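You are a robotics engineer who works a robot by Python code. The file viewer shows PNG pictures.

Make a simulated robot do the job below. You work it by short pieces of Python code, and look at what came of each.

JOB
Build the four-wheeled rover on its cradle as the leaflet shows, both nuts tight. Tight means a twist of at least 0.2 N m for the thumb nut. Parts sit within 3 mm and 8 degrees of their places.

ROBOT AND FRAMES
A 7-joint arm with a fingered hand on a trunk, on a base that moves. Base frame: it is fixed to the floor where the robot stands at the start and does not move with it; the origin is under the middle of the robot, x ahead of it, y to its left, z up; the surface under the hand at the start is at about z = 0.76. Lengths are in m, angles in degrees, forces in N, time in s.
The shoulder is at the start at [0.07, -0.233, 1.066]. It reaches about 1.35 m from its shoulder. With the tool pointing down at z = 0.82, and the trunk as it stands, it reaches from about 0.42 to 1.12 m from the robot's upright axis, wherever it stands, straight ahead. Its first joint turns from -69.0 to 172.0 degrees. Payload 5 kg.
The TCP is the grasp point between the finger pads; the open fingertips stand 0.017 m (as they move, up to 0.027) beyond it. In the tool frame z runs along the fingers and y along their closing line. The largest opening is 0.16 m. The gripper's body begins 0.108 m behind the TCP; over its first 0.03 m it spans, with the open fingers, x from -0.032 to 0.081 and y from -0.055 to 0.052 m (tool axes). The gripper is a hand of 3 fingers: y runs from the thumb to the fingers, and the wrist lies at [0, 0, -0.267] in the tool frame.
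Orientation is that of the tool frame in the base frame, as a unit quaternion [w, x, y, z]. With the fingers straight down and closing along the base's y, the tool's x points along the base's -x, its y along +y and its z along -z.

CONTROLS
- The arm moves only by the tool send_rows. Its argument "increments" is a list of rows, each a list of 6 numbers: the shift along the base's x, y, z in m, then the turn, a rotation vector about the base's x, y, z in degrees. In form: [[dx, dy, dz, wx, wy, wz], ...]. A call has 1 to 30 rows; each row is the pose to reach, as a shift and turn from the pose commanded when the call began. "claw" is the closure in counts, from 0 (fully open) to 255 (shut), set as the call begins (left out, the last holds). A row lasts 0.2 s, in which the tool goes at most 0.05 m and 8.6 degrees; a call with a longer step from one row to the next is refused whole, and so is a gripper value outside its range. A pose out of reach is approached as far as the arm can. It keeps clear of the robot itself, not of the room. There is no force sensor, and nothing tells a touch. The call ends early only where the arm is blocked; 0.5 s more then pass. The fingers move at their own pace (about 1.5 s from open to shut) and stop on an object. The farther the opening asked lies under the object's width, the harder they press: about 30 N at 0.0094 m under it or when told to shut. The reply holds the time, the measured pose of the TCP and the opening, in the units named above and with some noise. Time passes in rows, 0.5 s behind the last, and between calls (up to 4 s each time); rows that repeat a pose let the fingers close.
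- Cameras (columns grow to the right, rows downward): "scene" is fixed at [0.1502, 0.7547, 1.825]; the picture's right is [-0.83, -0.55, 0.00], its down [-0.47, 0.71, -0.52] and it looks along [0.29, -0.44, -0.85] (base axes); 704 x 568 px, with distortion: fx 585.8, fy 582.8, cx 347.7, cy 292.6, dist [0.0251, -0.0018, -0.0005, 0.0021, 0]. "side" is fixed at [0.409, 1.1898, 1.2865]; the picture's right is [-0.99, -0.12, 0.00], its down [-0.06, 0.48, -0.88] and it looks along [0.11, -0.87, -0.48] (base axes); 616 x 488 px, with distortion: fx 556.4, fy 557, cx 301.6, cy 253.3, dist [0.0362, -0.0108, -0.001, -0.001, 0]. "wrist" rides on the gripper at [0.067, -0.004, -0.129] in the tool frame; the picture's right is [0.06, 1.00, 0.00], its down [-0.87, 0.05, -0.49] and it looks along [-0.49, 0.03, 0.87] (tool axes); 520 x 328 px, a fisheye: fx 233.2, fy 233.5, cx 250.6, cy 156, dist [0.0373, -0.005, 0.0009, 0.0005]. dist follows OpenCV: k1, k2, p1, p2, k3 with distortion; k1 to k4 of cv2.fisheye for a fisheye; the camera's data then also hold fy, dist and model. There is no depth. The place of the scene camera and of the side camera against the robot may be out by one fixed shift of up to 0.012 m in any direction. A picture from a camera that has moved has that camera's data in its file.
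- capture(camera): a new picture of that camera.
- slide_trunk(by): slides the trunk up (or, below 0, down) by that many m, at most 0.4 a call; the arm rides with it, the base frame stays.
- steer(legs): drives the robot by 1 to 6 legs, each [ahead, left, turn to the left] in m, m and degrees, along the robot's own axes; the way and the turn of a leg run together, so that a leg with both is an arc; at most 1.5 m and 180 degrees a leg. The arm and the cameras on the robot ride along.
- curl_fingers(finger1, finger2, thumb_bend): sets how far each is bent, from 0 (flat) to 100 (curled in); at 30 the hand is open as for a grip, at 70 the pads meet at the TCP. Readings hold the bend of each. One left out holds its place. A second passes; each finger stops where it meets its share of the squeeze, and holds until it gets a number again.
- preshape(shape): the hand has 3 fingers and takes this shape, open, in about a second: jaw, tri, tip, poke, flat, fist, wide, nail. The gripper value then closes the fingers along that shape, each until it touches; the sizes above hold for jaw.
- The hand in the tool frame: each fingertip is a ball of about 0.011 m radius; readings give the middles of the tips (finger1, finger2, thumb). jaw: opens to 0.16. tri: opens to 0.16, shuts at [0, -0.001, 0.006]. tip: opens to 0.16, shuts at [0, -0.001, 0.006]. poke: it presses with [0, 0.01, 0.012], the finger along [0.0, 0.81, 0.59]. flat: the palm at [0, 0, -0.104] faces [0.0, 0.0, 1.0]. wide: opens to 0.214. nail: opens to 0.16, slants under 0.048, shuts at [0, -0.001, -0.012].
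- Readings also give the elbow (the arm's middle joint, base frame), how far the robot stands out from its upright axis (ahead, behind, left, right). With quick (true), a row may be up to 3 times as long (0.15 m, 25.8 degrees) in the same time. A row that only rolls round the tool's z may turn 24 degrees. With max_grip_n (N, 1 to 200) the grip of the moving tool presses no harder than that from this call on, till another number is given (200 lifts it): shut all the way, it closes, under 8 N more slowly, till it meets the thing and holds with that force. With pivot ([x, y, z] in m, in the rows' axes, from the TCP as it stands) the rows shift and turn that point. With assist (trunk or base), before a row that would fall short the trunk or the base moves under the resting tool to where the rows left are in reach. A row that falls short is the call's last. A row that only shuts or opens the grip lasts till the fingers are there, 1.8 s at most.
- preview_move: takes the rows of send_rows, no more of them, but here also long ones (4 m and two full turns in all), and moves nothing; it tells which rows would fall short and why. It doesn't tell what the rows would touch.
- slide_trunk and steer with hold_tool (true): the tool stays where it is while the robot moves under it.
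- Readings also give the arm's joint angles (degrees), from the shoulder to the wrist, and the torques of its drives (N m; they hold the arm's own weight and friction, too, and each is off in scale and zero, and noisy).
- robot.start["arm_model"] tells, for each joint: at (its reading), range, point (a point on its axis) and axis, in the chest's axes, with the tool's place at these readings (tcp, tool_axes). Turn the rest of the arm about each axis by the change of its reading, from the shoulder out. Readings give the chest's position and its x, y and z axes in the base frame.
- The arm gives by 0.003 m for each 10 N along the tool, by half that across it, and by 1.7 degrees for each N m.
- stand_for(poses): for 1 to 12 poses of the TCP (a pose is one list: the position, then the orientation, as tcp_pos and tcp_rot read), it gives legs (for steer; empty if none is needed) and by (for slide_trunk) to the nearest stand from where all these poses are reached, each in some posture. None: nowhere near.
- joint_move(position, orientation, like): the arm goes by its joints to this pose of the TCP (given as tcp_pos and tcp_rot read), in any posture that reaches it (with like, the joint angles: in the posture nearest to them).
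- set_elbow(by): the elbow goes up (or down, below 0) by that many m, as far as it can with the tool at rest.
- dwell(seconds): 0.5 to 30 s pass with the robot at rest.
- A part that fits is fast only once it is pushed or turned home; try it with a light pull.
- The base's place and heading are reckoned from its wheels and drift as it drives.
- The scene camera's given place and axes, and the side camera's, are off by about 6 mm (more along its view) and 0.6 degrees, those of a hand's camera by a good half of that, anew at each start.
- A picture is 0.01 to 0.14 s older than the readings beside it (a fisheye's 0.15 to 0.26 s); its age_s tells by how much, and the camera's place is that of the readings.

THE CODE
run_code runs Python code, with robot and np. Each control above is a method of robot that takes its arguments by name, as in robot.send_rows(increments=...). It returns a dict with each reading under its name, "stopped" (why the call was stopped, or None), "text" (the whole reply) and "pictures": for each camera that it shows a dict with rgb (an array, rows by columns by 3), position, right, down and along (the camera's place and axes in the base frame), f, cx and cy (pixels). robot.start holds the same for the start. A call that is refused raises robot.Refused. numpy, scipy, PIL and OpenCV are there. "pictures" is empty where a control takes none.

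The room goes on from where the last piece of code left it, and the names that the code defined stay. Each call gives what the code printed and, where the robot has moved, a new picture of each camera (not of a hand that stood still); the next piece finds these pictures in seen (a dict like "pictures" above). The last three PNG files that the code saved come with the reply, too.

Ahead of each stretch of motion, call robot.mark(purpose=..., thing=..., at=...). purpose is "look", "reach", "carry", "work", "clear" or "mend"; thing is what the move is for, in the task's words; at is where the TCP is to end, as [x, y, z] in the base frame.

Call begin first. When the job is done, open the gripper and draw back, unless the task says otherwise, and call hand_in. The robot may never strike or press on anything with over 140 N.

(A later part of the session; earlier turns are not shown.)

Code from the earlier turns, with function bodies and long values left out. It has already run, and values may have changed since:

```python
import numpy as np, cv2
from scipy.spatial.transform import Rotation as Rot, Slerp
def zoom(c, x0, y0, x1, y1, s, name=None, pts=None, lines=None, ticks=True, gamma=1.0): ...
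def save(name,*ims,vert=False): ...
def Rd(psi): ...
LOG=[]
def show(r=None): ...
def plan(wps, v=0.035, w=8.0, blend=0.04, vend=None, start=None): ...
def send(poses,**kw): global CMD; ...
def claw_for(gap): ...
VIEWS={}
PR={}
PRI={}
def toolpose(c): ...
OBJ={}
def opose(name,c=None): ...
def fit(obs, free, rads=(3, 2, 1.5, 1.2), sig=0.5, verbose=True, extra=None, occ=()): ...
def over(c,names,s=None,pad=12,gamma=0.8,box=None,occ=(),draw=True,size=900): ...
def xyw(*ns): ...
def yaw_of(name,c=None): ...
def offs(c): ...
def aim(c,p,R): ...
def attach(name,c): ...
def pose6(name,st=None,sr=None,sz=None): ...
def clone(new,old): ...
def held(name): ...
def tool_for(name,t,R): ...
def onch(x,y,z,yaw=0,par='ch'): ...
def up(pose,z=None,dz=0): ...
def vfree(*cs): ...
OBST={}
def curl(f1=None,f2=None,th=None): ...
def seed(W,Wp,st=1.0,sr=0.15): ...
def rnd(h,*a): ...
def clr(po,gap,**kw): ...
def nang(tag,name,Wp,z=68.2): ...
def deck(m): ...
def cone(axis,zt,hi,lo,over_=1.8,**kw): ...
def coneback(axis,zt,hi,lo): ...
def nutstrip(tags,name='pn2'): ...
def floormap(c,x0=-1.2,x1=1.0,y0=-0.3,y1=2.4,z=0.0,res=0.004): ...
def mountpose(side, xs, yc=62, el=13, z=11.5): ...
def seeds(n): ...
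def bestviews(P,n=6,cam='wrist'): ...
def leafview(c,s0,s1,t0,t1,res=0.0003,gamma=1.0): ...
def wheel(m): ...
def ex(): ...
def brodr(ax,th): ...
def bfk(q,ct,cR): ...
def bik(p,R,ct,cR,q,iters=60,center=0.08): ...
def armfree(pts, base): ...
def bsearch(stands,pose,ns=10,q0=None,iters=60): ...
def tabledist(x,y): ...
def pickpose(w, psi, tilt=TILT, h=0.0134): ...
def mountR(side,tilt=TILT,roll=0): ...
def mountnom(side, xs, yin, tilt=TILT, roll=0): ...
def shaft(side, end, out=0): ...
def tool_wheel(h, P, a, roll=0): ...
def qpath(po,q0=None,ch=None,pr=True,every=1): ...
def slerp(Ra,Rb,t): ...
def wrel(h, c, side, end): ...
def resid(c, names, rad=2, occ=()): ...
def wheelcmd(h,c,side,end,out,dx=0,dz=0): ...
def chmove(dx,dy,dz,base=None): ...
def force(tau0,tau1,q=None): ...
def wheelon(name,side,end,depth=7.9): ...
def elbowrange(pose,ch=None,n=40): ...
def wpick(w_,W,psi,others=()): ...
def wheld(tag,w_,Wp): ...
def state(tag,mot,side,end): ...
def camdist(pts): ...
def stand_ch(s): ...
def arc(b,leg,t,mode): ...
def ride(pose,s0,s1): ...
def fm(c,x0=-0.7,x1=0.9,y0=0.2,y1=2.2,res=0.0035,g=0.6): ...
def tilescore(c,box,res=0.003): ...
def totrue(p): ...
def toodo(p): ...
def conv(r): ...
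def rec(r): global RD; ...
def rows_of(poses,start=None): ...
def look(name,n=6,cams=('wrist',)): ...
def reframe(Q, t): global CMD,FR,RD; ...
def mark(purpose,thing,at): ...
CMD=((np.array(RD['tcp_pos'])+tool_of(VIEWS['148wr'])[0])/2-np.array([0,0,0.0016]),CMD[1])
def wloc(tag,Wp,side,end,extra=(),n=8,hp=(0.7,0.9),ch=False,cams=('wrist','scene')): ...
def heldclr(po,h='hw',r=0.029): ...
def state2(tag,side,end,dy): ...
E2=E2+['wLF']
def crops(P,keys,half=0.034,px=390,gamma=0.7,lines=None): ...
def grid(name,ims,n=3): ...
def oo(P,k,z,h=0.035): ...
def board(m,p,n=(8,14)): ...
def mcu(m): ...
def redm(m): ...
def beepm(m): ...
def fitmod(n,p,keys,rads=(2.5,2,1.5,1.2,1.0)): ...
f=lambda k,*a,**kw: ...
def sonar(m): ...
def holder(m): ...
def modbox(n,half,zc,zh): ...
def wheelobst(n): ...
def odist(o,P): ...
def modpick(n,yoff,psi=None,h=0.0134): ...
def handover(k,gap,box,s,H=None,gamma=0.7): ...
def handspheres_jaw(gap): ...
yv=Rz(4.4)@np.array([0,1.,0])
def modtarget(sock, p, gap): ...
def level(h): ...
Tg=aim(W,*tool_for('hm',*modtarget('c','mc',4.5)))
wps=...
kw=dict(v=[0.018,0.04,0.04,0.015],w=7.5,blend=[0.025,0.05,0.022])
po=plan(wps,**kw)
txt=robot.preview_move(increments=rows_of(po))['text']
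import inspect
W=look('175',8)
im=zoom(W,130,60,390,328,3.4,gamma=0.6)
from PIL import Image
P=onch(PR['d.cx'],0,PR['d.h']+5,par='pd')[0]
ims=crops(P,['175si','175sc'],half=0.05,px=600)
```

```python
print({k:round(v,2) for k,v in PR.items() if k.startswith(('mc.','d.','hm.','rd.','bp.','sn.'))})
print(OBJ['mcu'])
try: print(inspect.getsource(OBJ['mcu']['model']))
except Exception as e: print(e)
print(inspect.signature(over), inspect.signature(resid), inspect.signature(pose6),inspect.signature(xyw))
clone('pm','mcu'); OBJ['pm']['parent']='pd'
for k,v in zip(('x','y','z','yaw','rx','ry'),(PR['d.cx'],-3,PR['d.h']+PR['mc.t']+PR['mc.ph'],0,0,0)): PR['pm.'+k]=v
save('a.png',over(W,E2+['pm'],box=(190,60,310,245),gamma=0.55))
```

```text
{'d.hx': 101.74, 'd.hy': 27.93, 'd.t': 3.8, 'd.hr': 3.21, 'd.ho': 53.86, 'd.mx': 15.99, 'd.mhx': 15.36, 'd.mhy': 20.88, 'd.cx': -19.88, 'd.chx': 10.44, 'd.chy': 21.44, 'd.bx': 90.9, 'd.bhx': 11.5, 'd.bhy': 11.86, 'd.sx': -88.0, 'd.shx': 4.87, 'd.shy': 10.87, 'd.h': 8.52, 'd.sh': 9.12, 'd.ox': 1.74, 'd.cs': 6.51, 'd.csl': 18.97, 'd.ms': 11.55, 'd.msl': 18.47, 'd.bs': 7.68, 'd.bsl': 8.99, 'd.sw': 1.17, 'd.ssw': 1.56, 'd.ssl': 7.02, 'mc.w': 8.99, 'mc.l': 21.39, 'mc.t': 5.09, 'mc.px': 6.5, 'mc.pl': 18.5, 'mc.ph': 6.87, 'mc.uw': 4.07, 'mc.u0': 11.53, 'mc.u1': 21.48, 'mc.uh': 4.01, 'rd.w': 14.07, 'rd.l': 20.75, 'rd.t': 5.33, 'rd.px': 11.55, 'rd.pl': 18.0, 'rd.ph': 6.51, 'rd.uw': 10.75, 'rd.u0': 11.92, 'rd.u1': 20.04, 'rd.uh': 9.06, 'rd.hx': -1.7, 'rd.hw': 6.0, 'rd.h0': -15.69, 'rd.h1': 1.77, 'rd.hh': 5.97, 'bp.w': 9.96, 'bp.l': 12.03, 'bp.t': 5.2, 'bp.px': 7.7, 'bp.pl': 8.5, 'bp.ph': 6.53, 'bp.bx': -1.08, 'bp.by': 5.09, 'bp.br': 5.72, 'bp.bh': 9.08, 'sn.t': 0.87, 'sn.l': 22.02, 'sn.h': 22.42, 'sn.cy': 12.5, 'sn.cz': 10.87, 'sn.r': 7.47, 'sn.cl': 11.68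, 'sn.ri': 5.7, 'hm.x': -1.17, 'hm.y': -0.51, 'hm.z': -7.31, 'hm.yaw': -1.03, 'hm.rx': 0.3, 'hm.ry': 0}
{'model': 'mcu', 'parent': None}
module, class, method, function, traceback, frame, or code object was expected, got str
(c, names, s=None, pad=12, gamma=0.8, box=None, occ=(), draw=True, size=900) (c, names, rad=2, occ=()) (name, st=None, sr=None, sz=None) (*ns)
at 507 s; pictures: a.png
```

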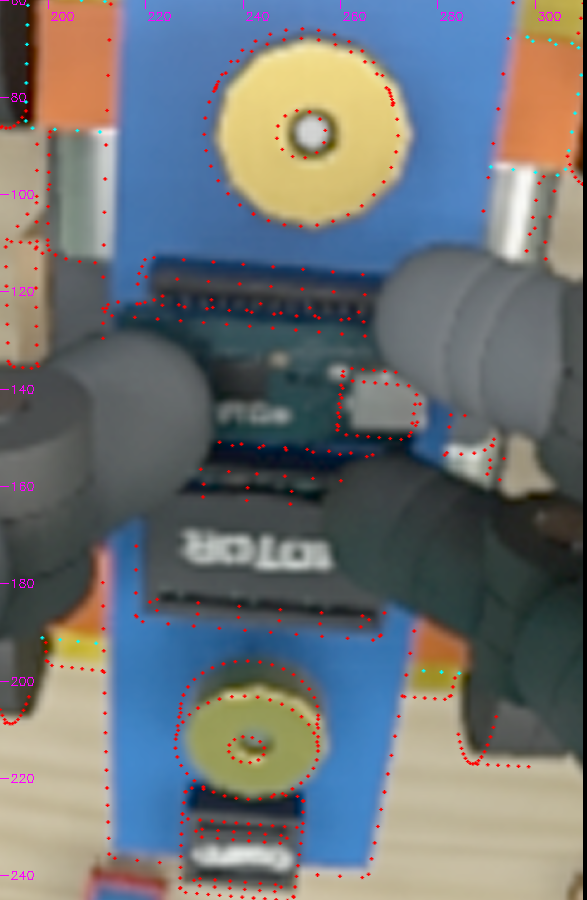

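```python
vn=vfree(W)
for k in vn[3:]: PRI[k]=(0,0.4)
for k in vn[:3]: PRI[k]=(PRI[k][0],2.0)
fit([(W,['pd','pn1','pn2','ch','pA','pB','pC','pD','wRF','wRN','wLN','wLF'])],vn,rads=(4,3,2,1.5,1.2),occ=['pm']+E2)
fit([(W,['pm'])],pose6('pm',3,3),rads=(2.5,2,1.5,1.2),occ=E2)
save('a.png',over(W,E2+['pm'],box=(200,100,300,175),gamma=0.5),zoom(W,200,100,300,175,9,gamma=0.5),vert=True)
print(rnd('pm') if False else {k:round(PR['pm.'+k],2) for k in('x','y','z','yaw','rx','ry')})
```

```text
175wr n735 med0.38

175wr n71 med0.33
pm.x -20.62(0.56), pm.y -2.71(0.17), pm.z 21.57(1.20), pm.yaw 1.63(0.89), pm.rx -1.52(1.85), pm.ry -1.13(1.66)
{'x': -20.62, 'y': -2.71, 'z': 21.57, 'yaw': 1.63, 'rx': -1.52, 'ry': -1.13}
at 507 s; pictures: a.png
```

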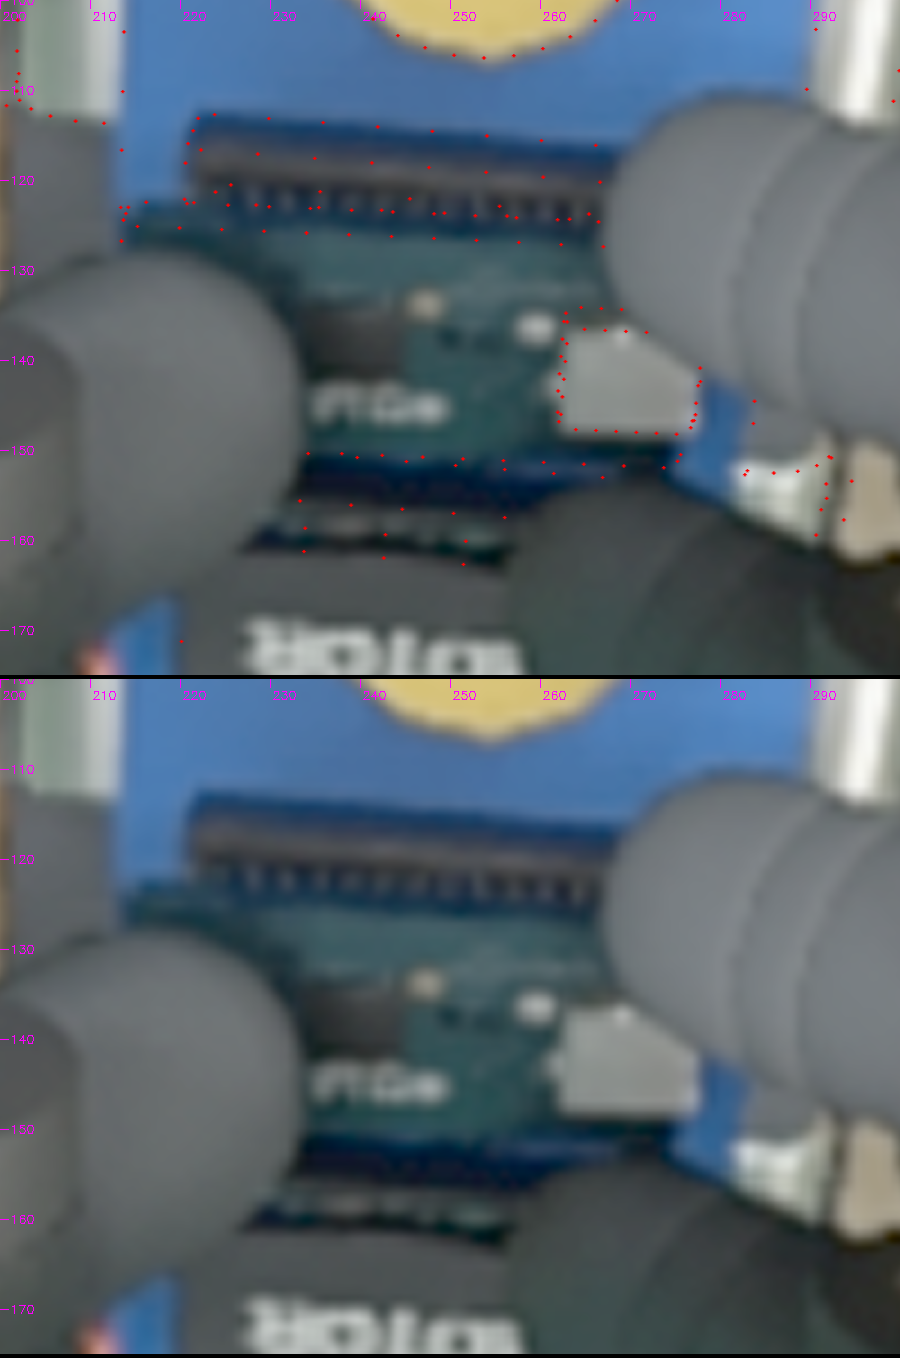

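```python
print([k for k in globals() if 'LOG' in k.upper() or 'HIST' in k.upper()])
print('offs now',offs(W)[0]*1e3,np.degrees(Rot.from_matrix(offs(W)[1]).as_rotvec()))
for k in ['171wr','172wr','173wr']:
    o=offs(VIEWS[k]); print(k,o[0]*1e3,np.degrees(Rot.from_matrix(o[1]).as_rotvec()))
PR['pm.z']=20.4; PRI['pm.z']=(20.3,0.3)
W2=VIEWS['174wr']; v2=vfree(W2)
for a,b in zip(vn,v2): PR[b]=PR[a]; PRI[b]=PRI[a]
fit([(W2,['pd','pn1','pn2','ch','pA','pB','pC','pD','wRF','wRN','wLN','wLF'])],v2,rads=(3,2,1.5,1.2),occ=['pm']+E2)
fr=pose6('pm',3,3); PRI['pm.z']=(20.3,0.3)
fit([(W,['pm']),(W2,['pm'])],fr,rads=(2,1.5,1.2),occ=E2)
p,R=toolpose(W); tb,Rb=opose('pm'); td,Rdk=opose('pd')
for t in RD['fingertips']:
    P=p+R@np.array(t); print('tip in board',np.round(Rb.T@(P-tb)*1e3,1),'in deck',np.round(Rdk.T@(P-td)*1e3,1))
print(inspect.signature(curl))
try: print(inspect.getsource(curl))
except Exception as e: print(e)
c=VIEWS['175si']
save('a.png',zoom(c,320,262,352,292,28,gamma=0.45),over(c,['pd','pm'],box=(320,262,352,292),gamma=0.45,size=840))
```

```text
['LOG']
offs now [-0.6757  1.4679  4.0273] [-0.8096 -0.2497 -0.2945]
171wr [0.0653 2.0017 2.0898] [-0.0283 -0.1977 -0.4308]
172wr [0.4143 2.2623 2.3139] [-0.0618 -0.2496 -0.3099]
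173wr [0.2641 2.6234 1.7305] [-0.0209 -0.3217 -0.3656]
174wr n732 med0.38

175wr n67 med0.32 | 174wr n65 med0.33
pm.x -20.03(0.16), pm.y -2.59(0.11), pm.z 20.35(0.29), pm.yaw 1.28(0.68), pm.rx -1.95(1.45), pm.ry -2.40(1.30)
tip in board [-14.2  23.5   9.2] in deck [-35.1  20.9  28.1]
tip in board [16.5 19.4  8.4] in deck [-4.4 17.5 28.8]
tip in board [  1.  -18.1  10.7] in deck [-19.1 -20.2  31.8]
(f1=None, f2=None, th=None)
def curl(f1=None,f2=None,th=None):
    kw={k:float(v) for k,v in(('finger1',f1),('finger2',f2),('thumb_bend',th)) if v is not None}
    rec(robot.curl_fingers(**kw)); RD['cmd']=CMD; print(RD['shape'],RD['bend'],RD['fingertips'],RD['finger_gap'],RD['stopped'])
at 507 s; pictures: a.png
```

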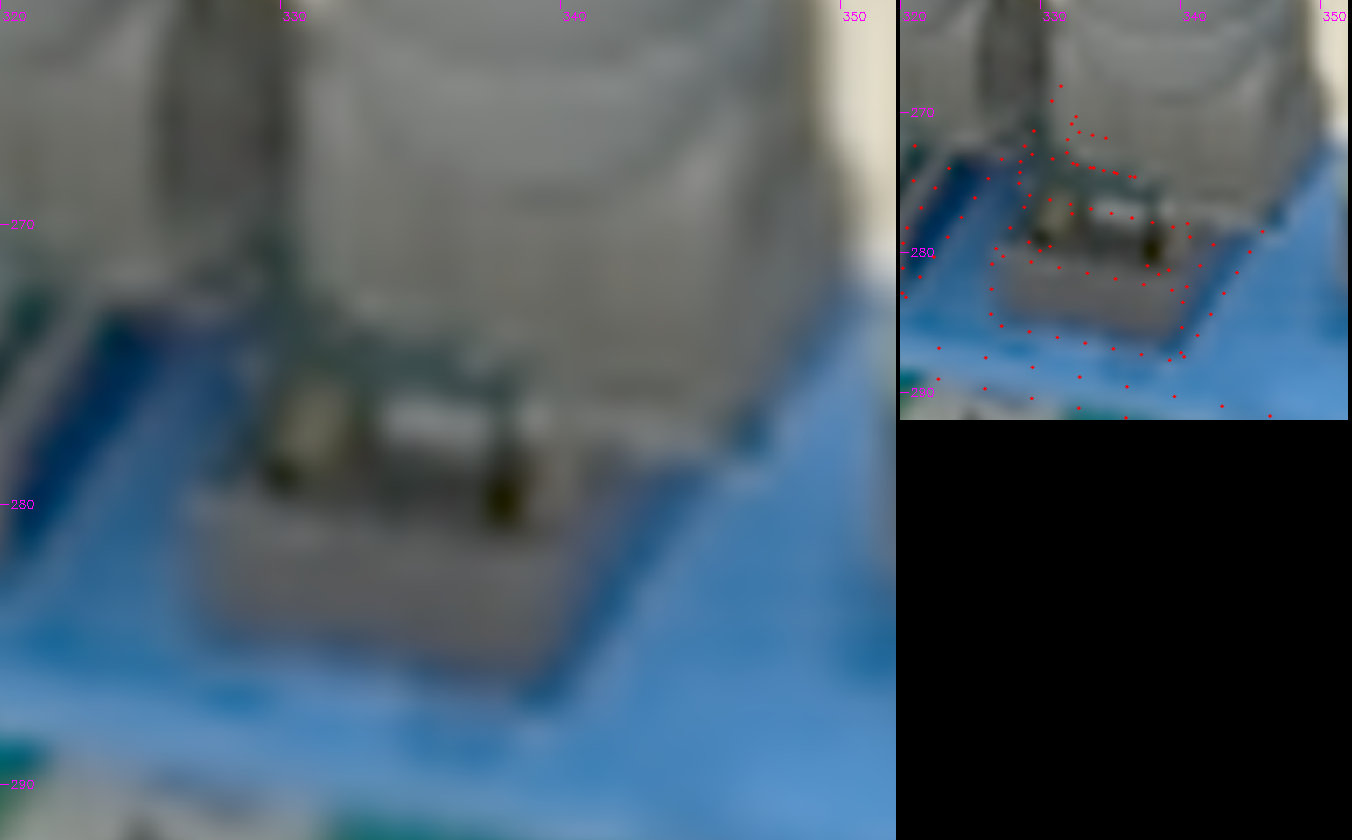

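```python
print(type(LOG),len(LOG))
for e in LOG[-8:]:
    if isinstance(e,dict): print({k:e[k] for k in ('clock','tcp_pos','finger_gap','bend','fingertips','joint torques') if k in e})
    else: print(str(e)[:400])
```

```text
<class 'list'> 233
{'clock': 491.0, 'tcp_pos': [0.5495, 0.5292, 0.8155], 'finger_gap': 0.049, 'bend': [58.0, 58.0, 58.0], 'fingertips': [[0.0152, 0.0347, 0.0061], [-0.015, 0.0347, 0.0058], [-0.0001, -0.0362, 0.0051]], 'joint torques': [-9.36, 47.6, -11.35, 1.97, -2.72, 0.62, -0.27]}
{'clock': 492.5, 'tcp_pos': [0.5484, 0.523, 0.8174], 'finger_gap': 0.0493, 'bend': [59.0, 58.0, 58.0], 'fingertips': [[0.0152, 0.0347, 0.0061], [-0.015, 0.0347, 0.0058], [-0.0001, -0.0362, 0.0051]], 'joint torques': [-12.28, 40.43, -11.93, 7.25, -2.22, 1.09, -0.22]}
{'clock': 493.6, 'tcp_pos': [0.5475, 0.5265, 0.8177], 'finger_gap': 0.0492, 'bend': [58.0, 58.0, 58.0], 'fingertips': [[0.0152, 0.0347, 0.0061], [-0.015, 0.0347, 0.0058], [-0.0001, -0.0362, 0.0051]], 'joint torques': [-7.27, 47.03, -11.1, 0.24, -2.48, 0.63, -0.35]}
{'clock': 495.7, 'tcp_pos': [0.5601, 0.5568, 0.8216], 'finger_gap': 0.0751, 'bend': [51.0, 51.0, 51.0], 'fingertips': [[0.0152, 0.0479, 0.0062], [-0.0151, 0.0475, 0.0063], [0.0003, -0.0489, 0.0054]], 'joint torques': [-7.46, 47.09, -11.37, 0.53, -2.82, 0.55, -0.23]}
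{'clock': 501.1, 'tcp_pos': [0.5254, 0.3012, 0.7997], 'finger_gap': 0.0463, 'bend': [58.0, 58.0, 58.0], 'fingertips': [[0.0151, 0.0338, 0.0057], [-0.0156, 0.0335, 0.0072], [-0.0002, -0.0347, 0.0054]], 'joint torques': [-37.02, 21.47, -19.25, 5.33, -0.21, -0.01, -0.25]}
{'clock': 502.5, 'tcp_pos': [0.5273, 0.3021, 0.7805], 'finger_gap': 0.0463, 'bend': [58.0, 58.0, 58.0], 'fingertips': [[0.0151, 0.0338, 0.0057], [-0.0156, 0.0335, 0.0072], [-0.0002, -0.0347, 0.0054]], 'joint torques': [-37.6, 21.29, -18.08, 5.09, -0.2, -0.27, -0.18]}
{'clock': 503.4, 'tcp_pos': [0.5273, 0.302, 0.7808], 'finger_gap': 0.0372, 'bend': [61.0, 61.0, 61.0], 'fingertips': [[0.015, 0.0279, 0.0058], [-0.0154, 0.0288, 0.0061], [0.0001, -0.0303, 0.0042]], 'joint torques': [-37.41, 21.25, -18.43, 5.85, -0.18, -0.16, -0.23]}
{'clock': 506.9, 'tcp_pos': [0.4429, 0.4756, 0.8938], 'finger_gap': 0.0232, 'bend': [64.0, 67.0, 65.0], 'fingertips': [[0.0154, 0.0221, 0.006], [-0.0153, 0.0181, 0.0055], [0.0001, -0.0194, 0.0032]], 'joint torques': [-19.69, 26.47, -14.26, 3.61, 0.1, -0.24, -0.3]}
at 507 s; pictures: none, as the robot has not moved
```

```python
Qc=opose('pd')[1]; print(Qc)
T0=np.array(RD['joint torques'])
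tgt=chmove(0,3.4,0)
mark('mend','controller module',tgt[0])
curl(64,67,65)
print(RD['joint torques'],force(T0,RD['joint torques']))
b=CMD
send([chmove(0,3.4*s,0,b) for s in (0.2,0.45,0.7,0.9,1.0)])
show(); print(force(T0,RD['joint torques']))
Wp=W; W=look('176',6); look('176',6,('side',))
def refit(W,Wp,st=1.5,occ=(),names=None):
    vn=seed(W,Wp,st)
    for k in vn[3:]: PRI[k]=(0,0.35)
    fit([(W,names or ['pd','pn1','pn2','ch','pA','pB','pC','pD','wRF','wRN','wLN','wLF'])],vn,rads=(4,3,2,1.5,1.2),occ=list(occ)+E2)
    print('offs',np.round(offs(W)[0]*1e3,2),np.round(np.degrees(Rot.from_matrix(offs(W)[1]).as_rotvec()),2))
refit(W,Wp,occ=['pm'])
save('a.png',over(W,E2+['pm'],box=(200,100,300,175),gamma=0.5),zoom(W,200,100,300,175,9,gamma=0.5),vert=True)
```

```text
[[ 0.9676  0.2527  0.0004]
 [-0.2527  0.9676  0.0001]
 [-0.0004 -0.0002  1.    ]]
fingers [63.0, 67.0, 65.0] [[0.0149, 0.023, 0.0066], [-0.0146, 0.0166, 0.007], [-0.0003, -0.0194, 0.0047]] 0.0306 None
[-19.06, 26.05, -12.96, 3.57, -0.08, -0.41, -0.22] [ 0.4 -0.4 -3. ]
t 509.3 stop None p [0.4461 0.4794 0.8936] psi -13.42 z [-0.0074 -0.0154 -0.9999] gap 0.0328 q [-46.6, 75.1, -102.5, 121.8, 68.3, -24.1, 99.3] 
  tau [-20.46, 25.15, -13.6, 4.93, -0.07, 0.13, -0.32] tips [[0.0154, 0.023, 0.0059], [-0.0152, 0.0162, 0.006], [0.0003, -0.0216, 0.006]] base [np.float64(-0.1186), np.float64(0.47), 126.56] chest [-0.1106, 0.4721, 1.5178]
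[-1.4 -0.9  0.7]
176 tool [0.4458 0.4798 0.8911] psi -13.46 z [-0.0065 -0.0161 -0.9998] meas-cmd mm [0.83 0.39 3.08] deg [-0.65 -0.04 -0.21] gap 0.0328
176wr n736 med0.37

offs [0.29 1.98 3.88] [-0.75 -0.16 -0.37]
at 509 s; pictures: scene, wrist, side, a.png
```

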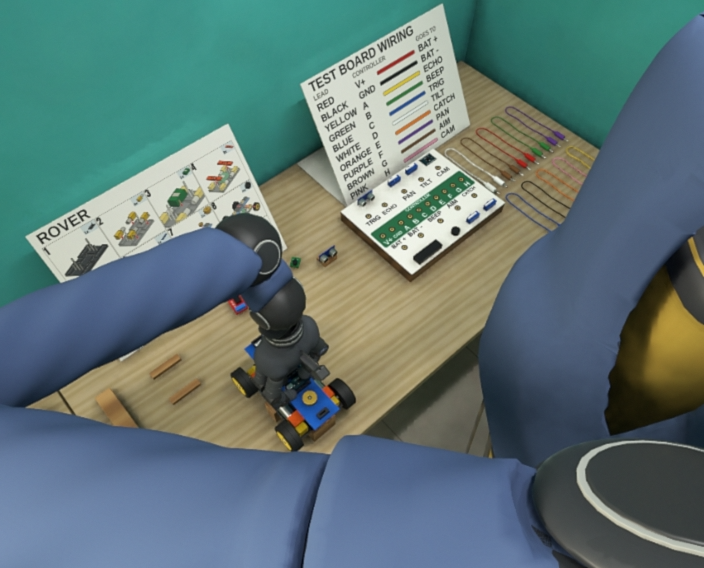

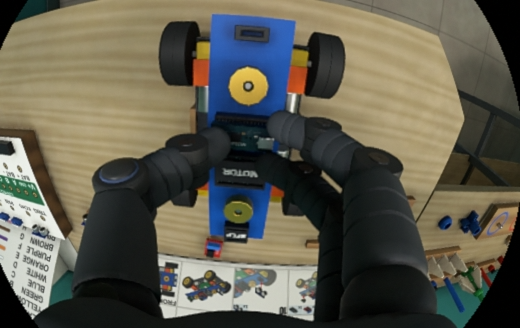

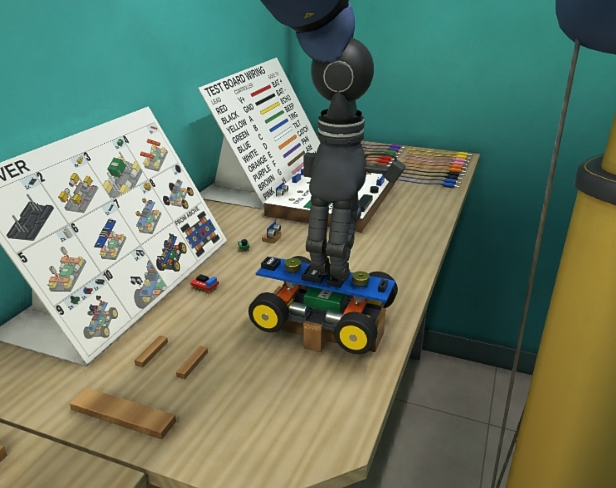

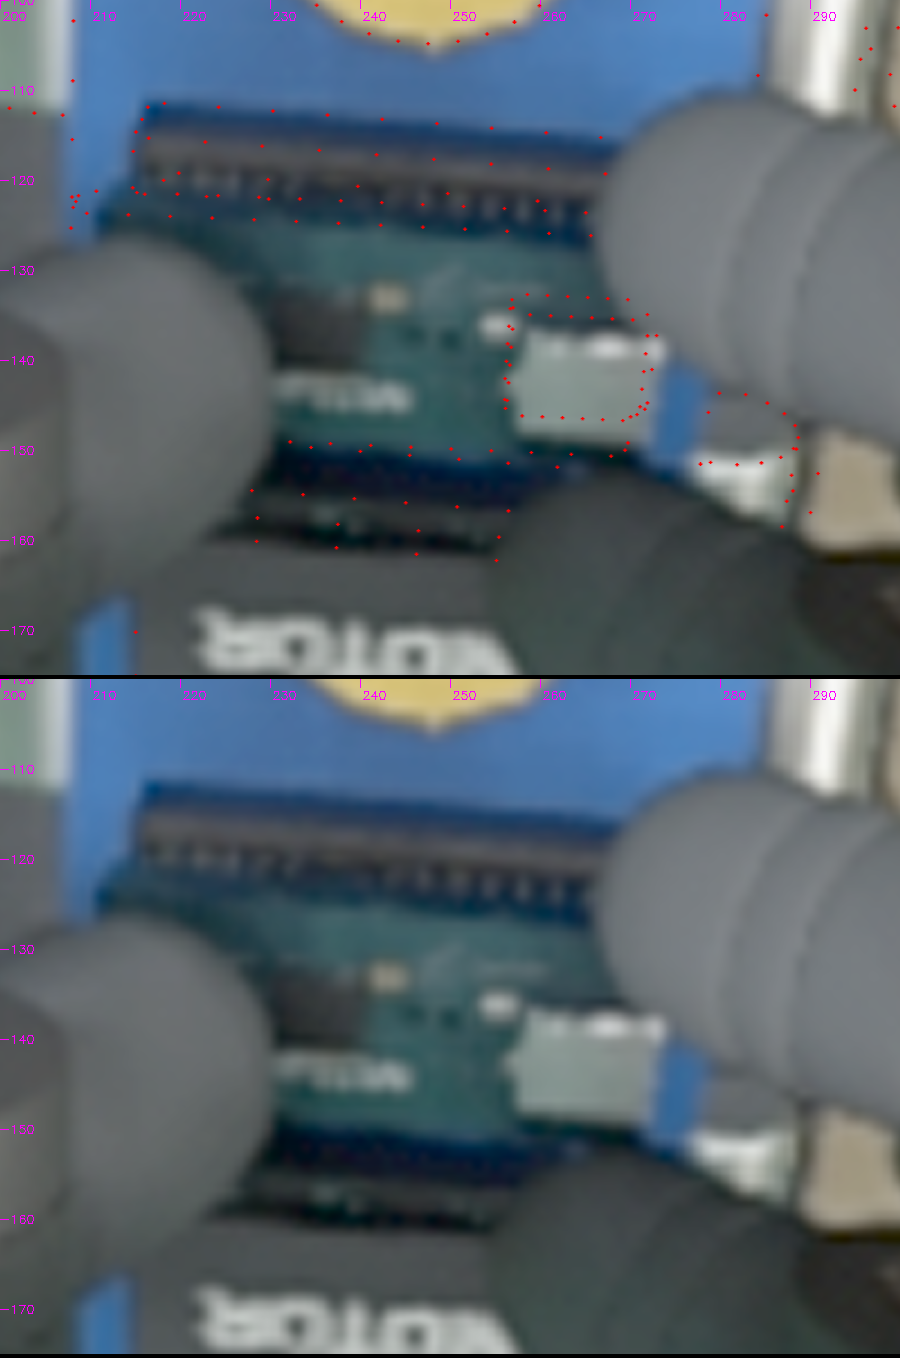

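```python
def fitmod(n,views,z=None,sz=0.5,rads=(2.5,2,1.5,1.2),st=3,sr=3,occ=()):
    fr=pose6(n,st,sr)
    if z is not None: PRI[n+'.z']=(z,sz)
    fit([(v,[n]) for v in views],fr,rads=rads,occ=E2+list(occ))
def tipsrel(W,n):
    p,R=toolpose(W); tb,Rb=opose(n,W); td,Rdk=opose('pd')
    for t in W['rd']['fingertips']:
        P=p+R@np.array(t); print('tip in part',np.round(Rb.T@(P-tb)*1e3,1),'in deck',np.round(Rdk.T@(P-td)*1e3,1))
PR['pm.y']=-1.5
fitmod('pm',[W],z=20,sz=1.0); tipsrel(W,'pm')
save('a.png',over(W,E2+['pm'],box=(200,100,300,175),gamma=0.5))
c=VIEWS['176si']
save('b.png',zoom(VIEWS['175si'],320,262,352,292,20,gamma=0.45),zoom(c,320,262,352,292,20,gamma=0.45))
```

```text
176wr n76 med0.21
pm.x -19.48(0.34), pm.y -1.24(0.12), pm.z 20.11(0.68), pm.yaw -0.18(0.89), pm.rx 1.95(1.82), pm.ry -1.54(1.43)
tip in part [-14.7  27.4   7.5] in deck [-34.3  26.   28.1]
tip in part [16.  21.2  6.9] in deck [-3.6 19.7 28.2]
tip in part [  1.3 -16.8   9.3] in deck [-18.4 -18.4  28.8]
at 509 s; pictures: a.png, b.png
```

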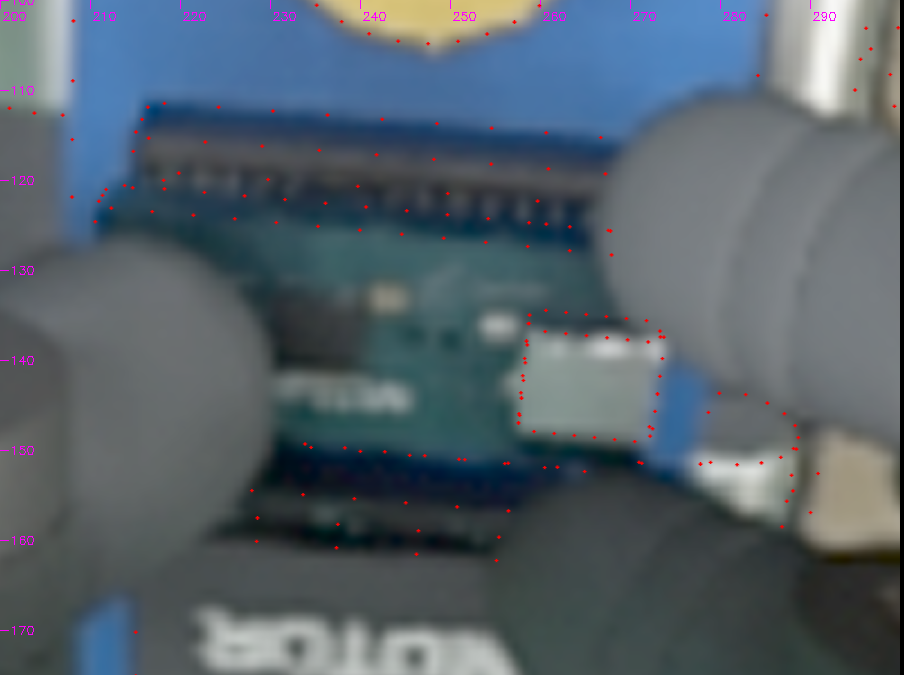

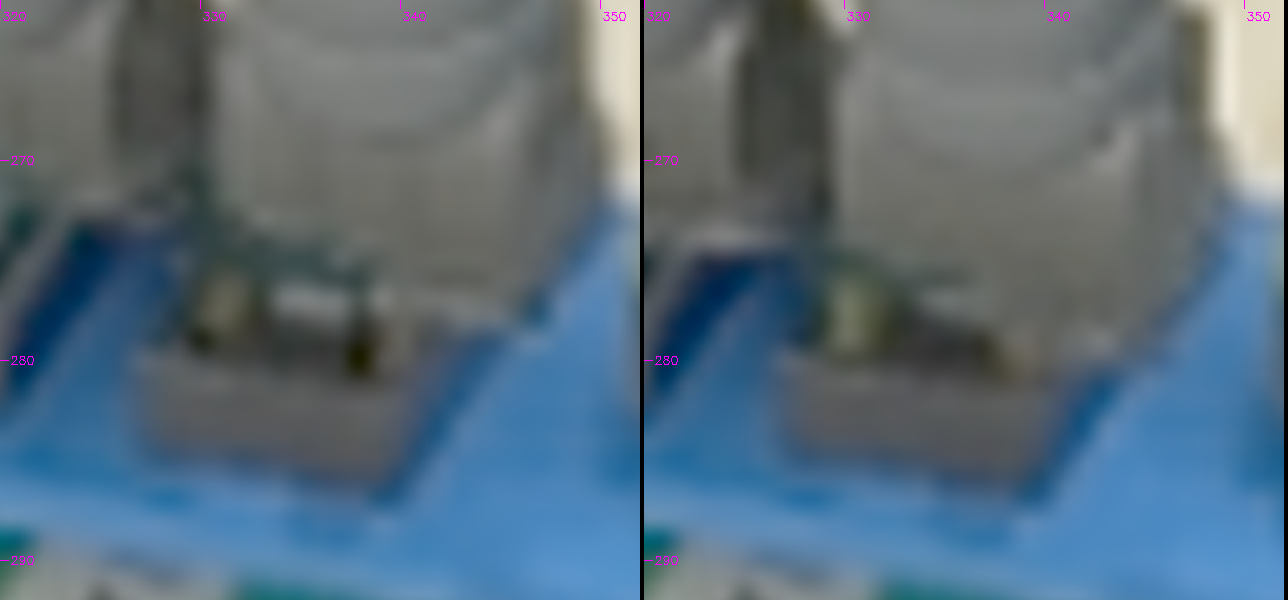

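```python
T1=np.array(RD['joint torques']); b=CMD
mark('work','controller module',chmove(-0.3,1.2,-3.5)[0])
send([chmove(-0.3*min(1,2*s),1.2*min(1,2*s),-3.5*s,b) for s in (0.15,0.35,0.6,0.85,1.0)])
show(); print(force(T1,RD['joint torques']))
Wp=W; W=look('177',6); look('177',6,('side',))
refit(W,Wp,occ=['pm'])
PR['pm.z']-=1.5
fitmod('pm',[W],z=18,sz=3.0); tipsrel(W,'pm')
save('a.png',over(W,E2+['pm'],box=(200,100,300,175),gamma=0.5),zoom(W,200,100,300,175,9,gamma=0.5),vert=True)
save('b.png',zoom(VIEWS['176si'],320,262,352,292,20,gamma=0.45),zoom(VIEWS['177si'],320,262,352,292,20,gamma=0.45))
```

```text
t 510.5 stop None p [0.4448 0.481  0.8909] psi -13.42 z [-0.0054 -0.0156 -0.9999] gap 0.0329 q [-46.4, 75.3, -102.4, 121.7, 67.9, -24.2, 99.6] 
  tau [-19.24, 26.08, -12.89, 4.36, 0.08, 0.03, -0.34] tips [[0.0149, 0.0213, 0.006], [-0.0152, 0.0162, 0.006], [0.0009, -0.0225, 0.0068]] base [np.float64(-0.1187), np.float64(0.47), 126.56] chest [-0.1108, 0.472, 1.5179]
[ 0.3  0.8 -1.6]
177 tool [0.4468 0.4806 0.8912] psi -13.50 z [-0.004  -0.0159 -0.9999] meas-cmd mm [ 1.78 -0.03  6.74] deg [-0.64 -0.19 -0.25] gap 0.0329
177wr n733 med0.39

offs [0.48 1.75 6.29] [-0.77 -0.24 -0.34]
177wr n75 med0.18
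pm.x -19.58(0.43), pm.y -1.04(0.12), pm.z 19.32(0.90), pm.yaw 0.03(0.88), pm.rx 3.76(1.70), pm.ry -1.58(1.45)
tip in part [-14.1  26.8   6.3] in deck [-33.9  25.3  26.9]
tip in part [16.1 22.2  5.9] in deck [-3.7 20.7 27.1]
tip in part [  0.7 -16.7   8.7] in deck [-19.1 -18.3  27. ]
at 511 s; pictures: scene, wrist, side, a.png, b.png
```

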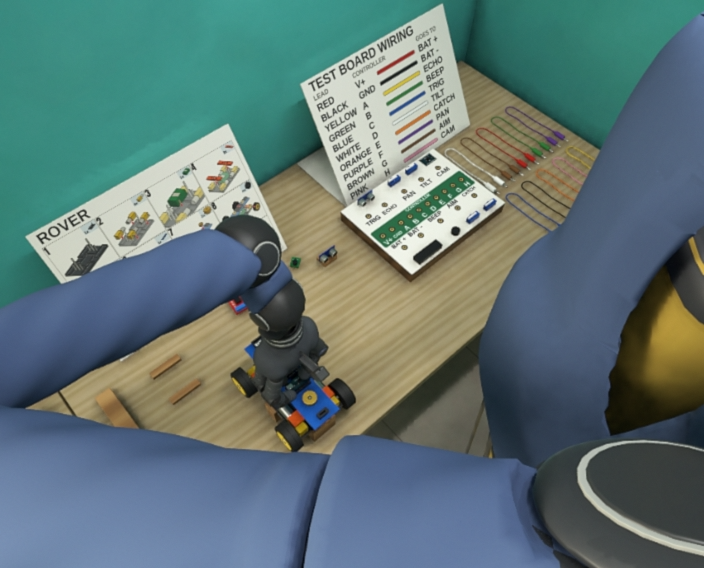

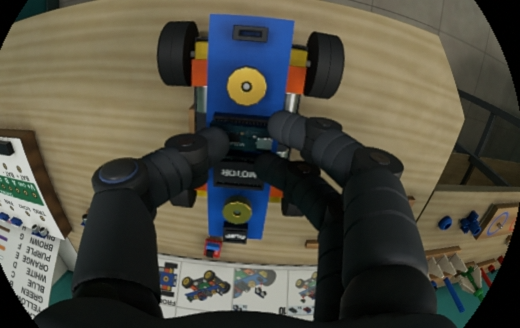

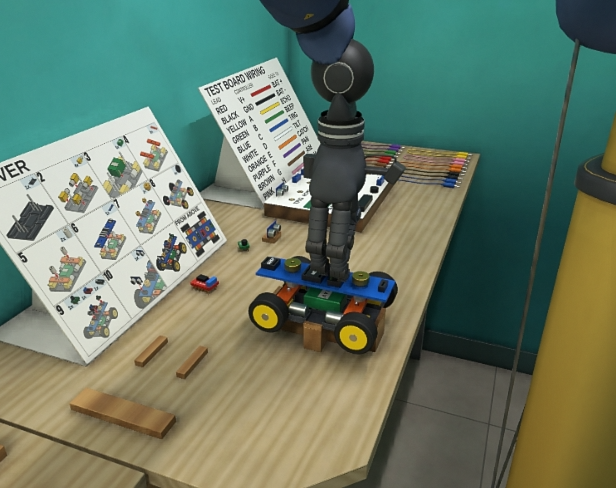

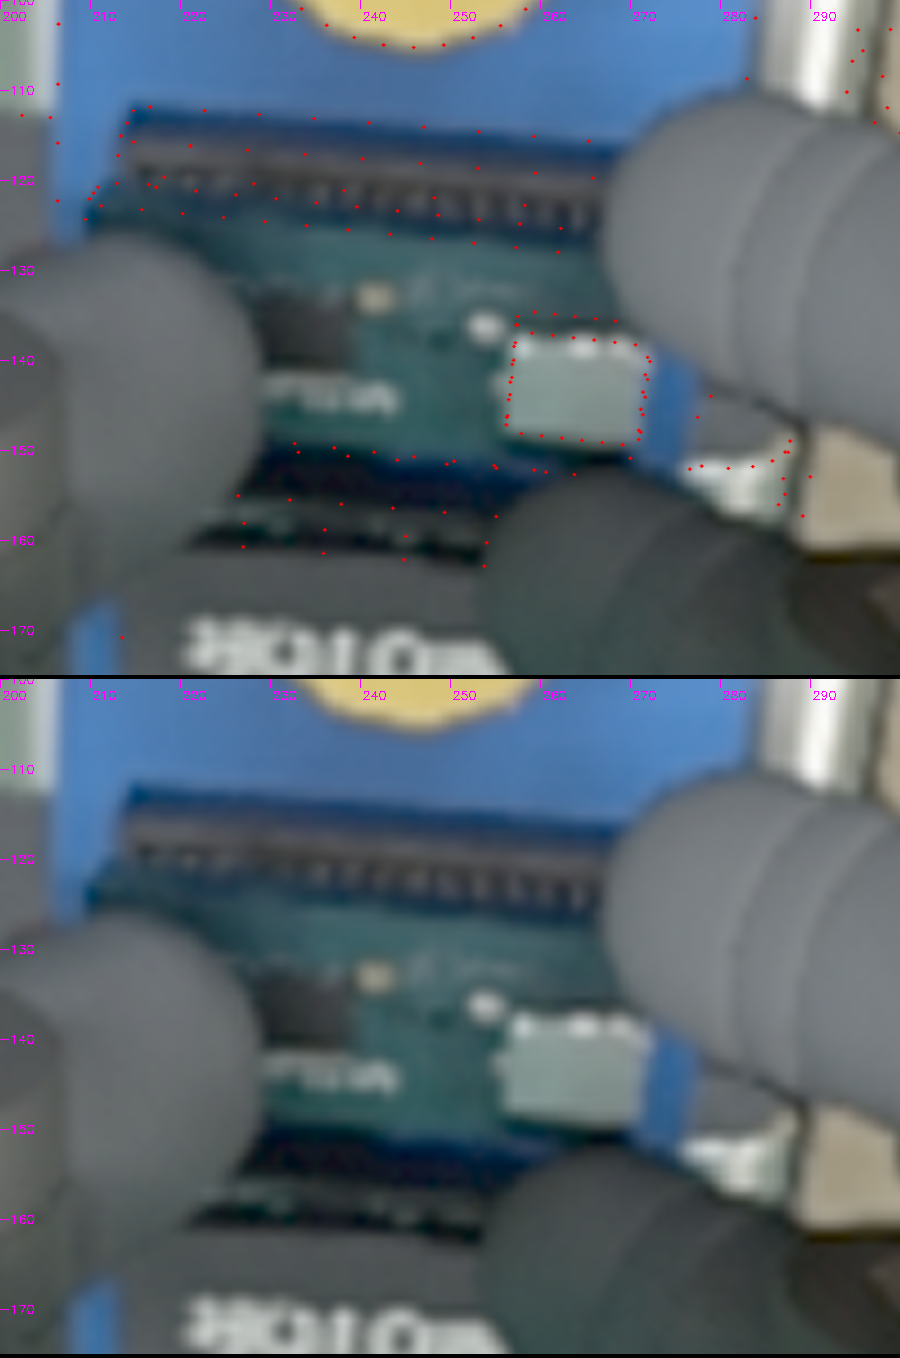

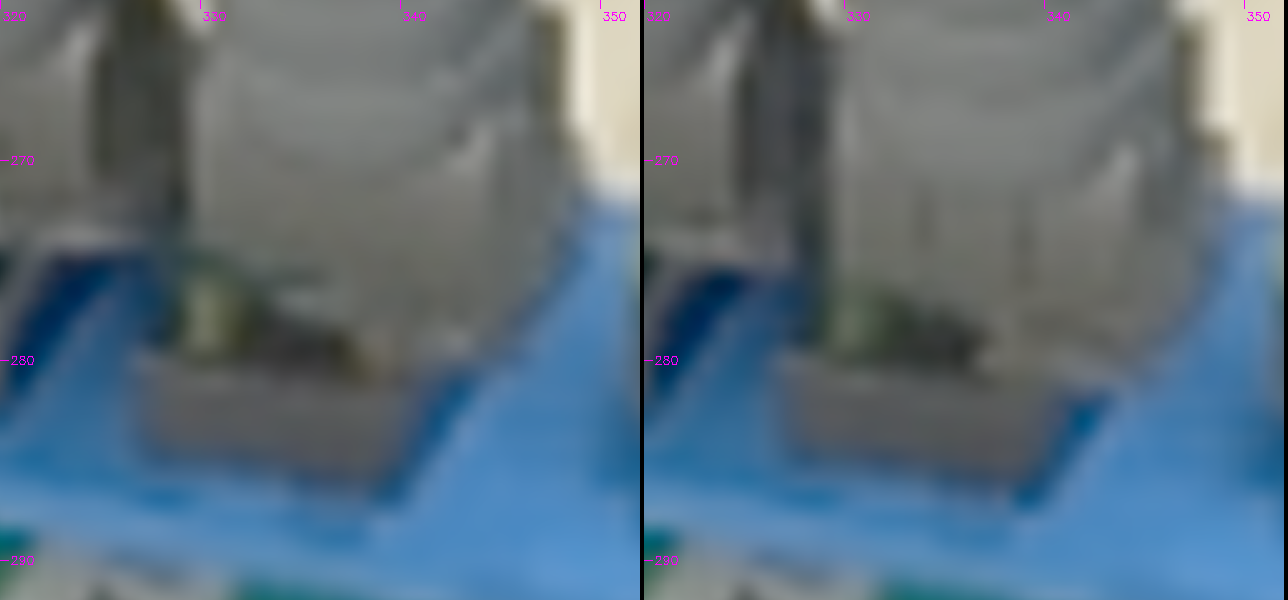

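```python
b=CMD
mark('mend','controller module',chmove(0,-1.5,9)[0])
send([chmove(0,0,3,b),chmove(0,0,6,b),chmove(0,-1.0,8.3,b),chmove(0,-1.5,9,b)])
show(); print(force(T1,RD['joint torques']))
Wp=W; W=look('178',6); look('178',6,('side',))
refit(W,VIEWS['176wr'],st=2.5,occ=['pm'])
fitmod('pm',[W],z=19,sz=3.0); tipsrel(W,'pm')
save('a.png',over(W,E2+['pm'],box=(200,100,300,175),gamma=0.5),zoom(W,200,100,300,175,9,gamma=0.5),vert=True)
save('b.png',zoom(VIEWS['175si'],320,262,352,292,20,gamma=0.45),zoom(VIEWS['178si'],320,262,352,292,20,gamma=0.45))
```

```text
t 511.5 stop None p [0.4459 0.4797 0.8978] psi -13.31 z [-0.007  -0.0114 -0.9999] gap 0.0328 q [-47.0, 75.3, -102.5, 122.2, 69.0, -23.9, 98.8] 
  tau [-23.17, 26.01, -16.47, 5.46, -0.2, -0.17, -0.21] tips [[0.0149, 0.0213, 0.006], [-0.0146, 0.0171, 0.0055], [0.0009, -0.0225, 0.0068]] base [np.float64(-0.1187), np.float64(0.47), 126.56] chest [-0.1114, 0.4729, 1.5195]
[ 1.2 -0.3  5.9]
178 tool [0.4463 0.4813 0.8964] psi -13.35 z [-0.006  -0.0122 -0.9999] meas-cmd mm [1.72 2.16 2.95] deg [-0.42 -0.07 -0.11] gap 0.0328
178wr n733 med0.40

offs [1.35 3.67 1.34] [-0.5  -0.19 -0.25]
178wr n67 med0.22
pm.x -19.59(0.42), pm.y -0.12(0.12), pm.z 19.00(0.86), pm.yaw 0.94(0.91), pm.rx 1.45(1.76), pm.ry 1.21(1.54)
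tip in part [-13.8  26.5  11.2] in deck [-33.6  25.9  31.1]
tip in part [15.7 22.5 12.4] in deck [-4.  22.3 31.7]
tip in part [  0.4 -17.2  12.4] in deck [-18.7 -17.6  30.9]
at 512 s; pictures: scene, wrist, side, a.png, b.png
```

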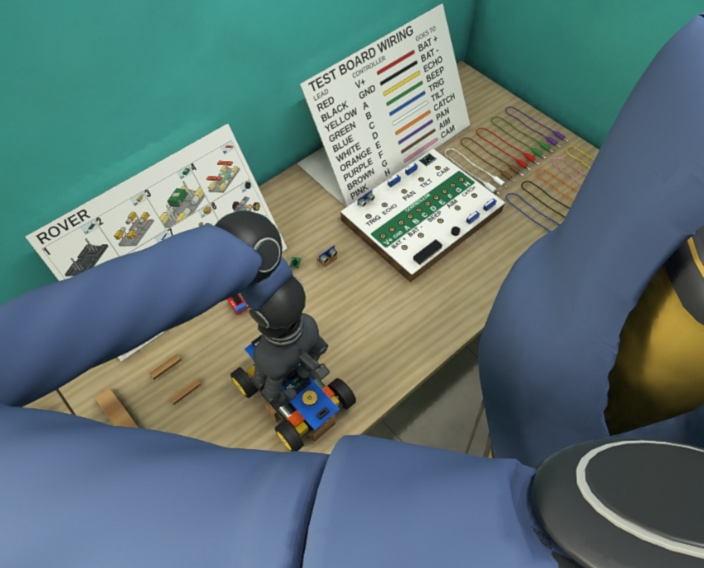

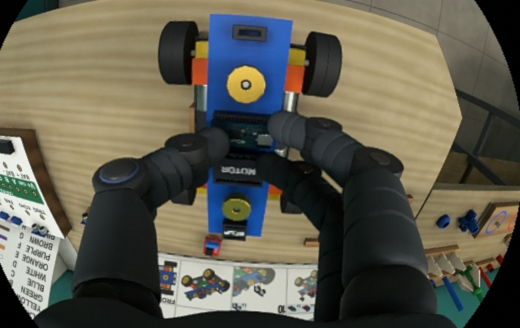

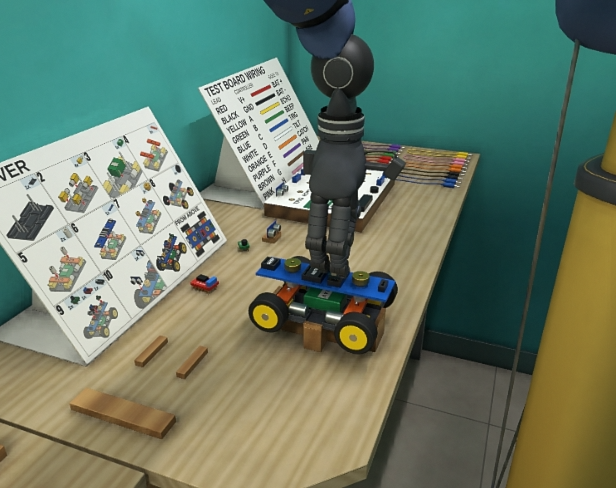

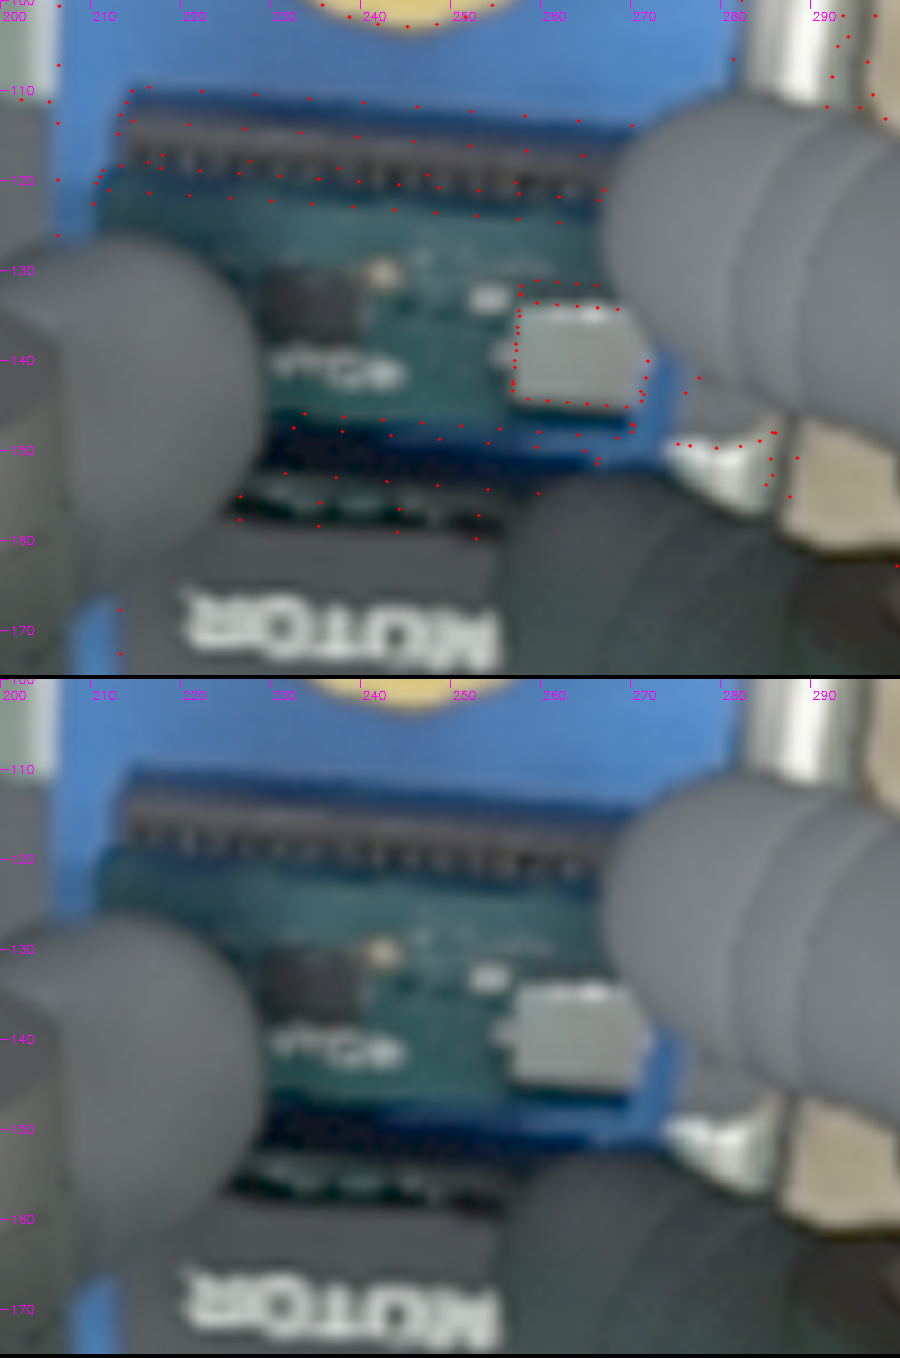

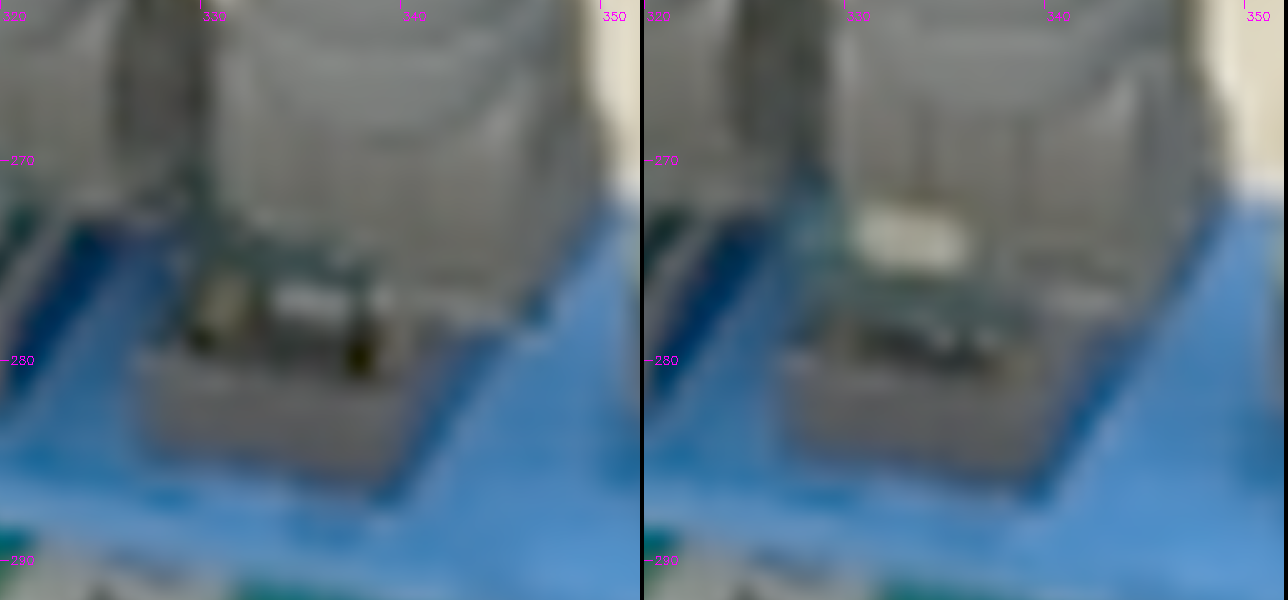

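```python
yd=yaw_of('pd'); print(yd, claw_for(0.013))
Rp=Rot.from_rotvec(Qc[:,0]*np.radians(-4.2)).as_matrix()@Rd(yd)
dpv=np.array([0.3,2.1,2.6])*1e-3; dRv=Rot.from_rotvec(np.radians([-0.6,-0.2,-0.3])).as_matrix()
def cmdfor(p,R): return (np.array(p)-dpv,dRv.T@R)
def pz(z,x=None,y=0.8): return cmdfor(onch(PR['d.cx'] if x is None else x,y,z,par='pd')[0],Rp)
print(CMD[0],pz(37)[0],pz(27.5)[0])
T2=np.array(RD['joint torques'])
mark('work','controller module',pz(27.5)[0])
a=CMD; h=pz(37)
P=[(a[0]+(h[0]-a[0])*s,slerp(a[1],h[1],s)) for s in (0.3,0.7,0.95)]+[pz(z) for z in (36.3,35,33.5,32,30.5,29,28,27.5)]
send(P,claw=claw_for(0.013),max_grip_n=11)
show(); print(force(T2,RD['joint torques']))
Wp=W; W=look('179',6); look('179',6,('side',))
refit(W,VIEWS['176wr'],st=2.5,occ=['pm'])
p,R=toolpose(W); zt=(Qc.T@(p-opose('pd')[0]))[2]*1e3; print('tcp z in deck',zt); PR['pm.z']=zt-14.2
fitmod('pm',[W],z=zt-14.2,sz=2.0); tipsrel(W,'pm')
save('a.png',over(W,E2+['pm'],box=(200,100,300,175),gamma=0.5),zoom(W,200,100,300,175,9,gamma=0.5),vert=True)
save('b.png',zoom(VIEWS['178si'],320,262,352,292,20,gamma=0.45),zoom(VIEWS['179si'],320,262,352,292,20,gamma=0.45))
```

```text
-14.635955371017918 234
[0.4446 0.4792 0.8935] [0.443  0.4771 0.8918] [0.443  0.4771 0.8823]
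t 514.0 stop None p [0.4424 0.4769 0.8902] psi -14.59 z [-0.0165 -0.0647 -0.9978] gap 0.014 q [-45.5, 76.8, -102.3, 122.1, 63.4, -23.6, 103.4] 
  tau [-16.12, 24.82, -11.92, 2.59, -0.86, -0.14, -0.23] tips [[0.0149, 0.0171, 0.006], [-0.0152, 0.0149, 0.0056], [-0.0005, -0.0186, 0.0049]] base [np.float64(-0.1186), np.float64(0.47), 126.56] chest [-0.1121, 0.473, 1.5181]
[  0.5  -1.8 -15.8]
179 tool [0.4448 0.4772 0.8891] psi -14.75 z [-0.0161 -0.0642 -0.9978] meas-cmd mm [1.79 0.05 6.82] deg [-0.22 -0.35 -0.42] gap 0.014
179wr n703 med0.36

offs [1.01 2.33 7.68] [-0.3  -0.5  -0.49]
tcp z in deck 32.576327822899444
179wr n49 med0.22
pm.x -19.58(0.45), pm.y -0.68(0.13), pm.z 16.21(0.91), pm.yaw 0.39(0.90), pm.rx 0.76(1.61), pm.ry 3.56(1.61)
tip in part [-14.9  18.8   8. ] in deck [-34.1  17.9  25.4]
tip in part [15.1 16.4 10.6] in deck [-4.  15.6 26.1]
tip in part [ -0.1 -16.8  13. ] in deck [-18.8 -17.7  28.9]
at 514 s; pictures: scene, wrist, side, a.png, b.png
```

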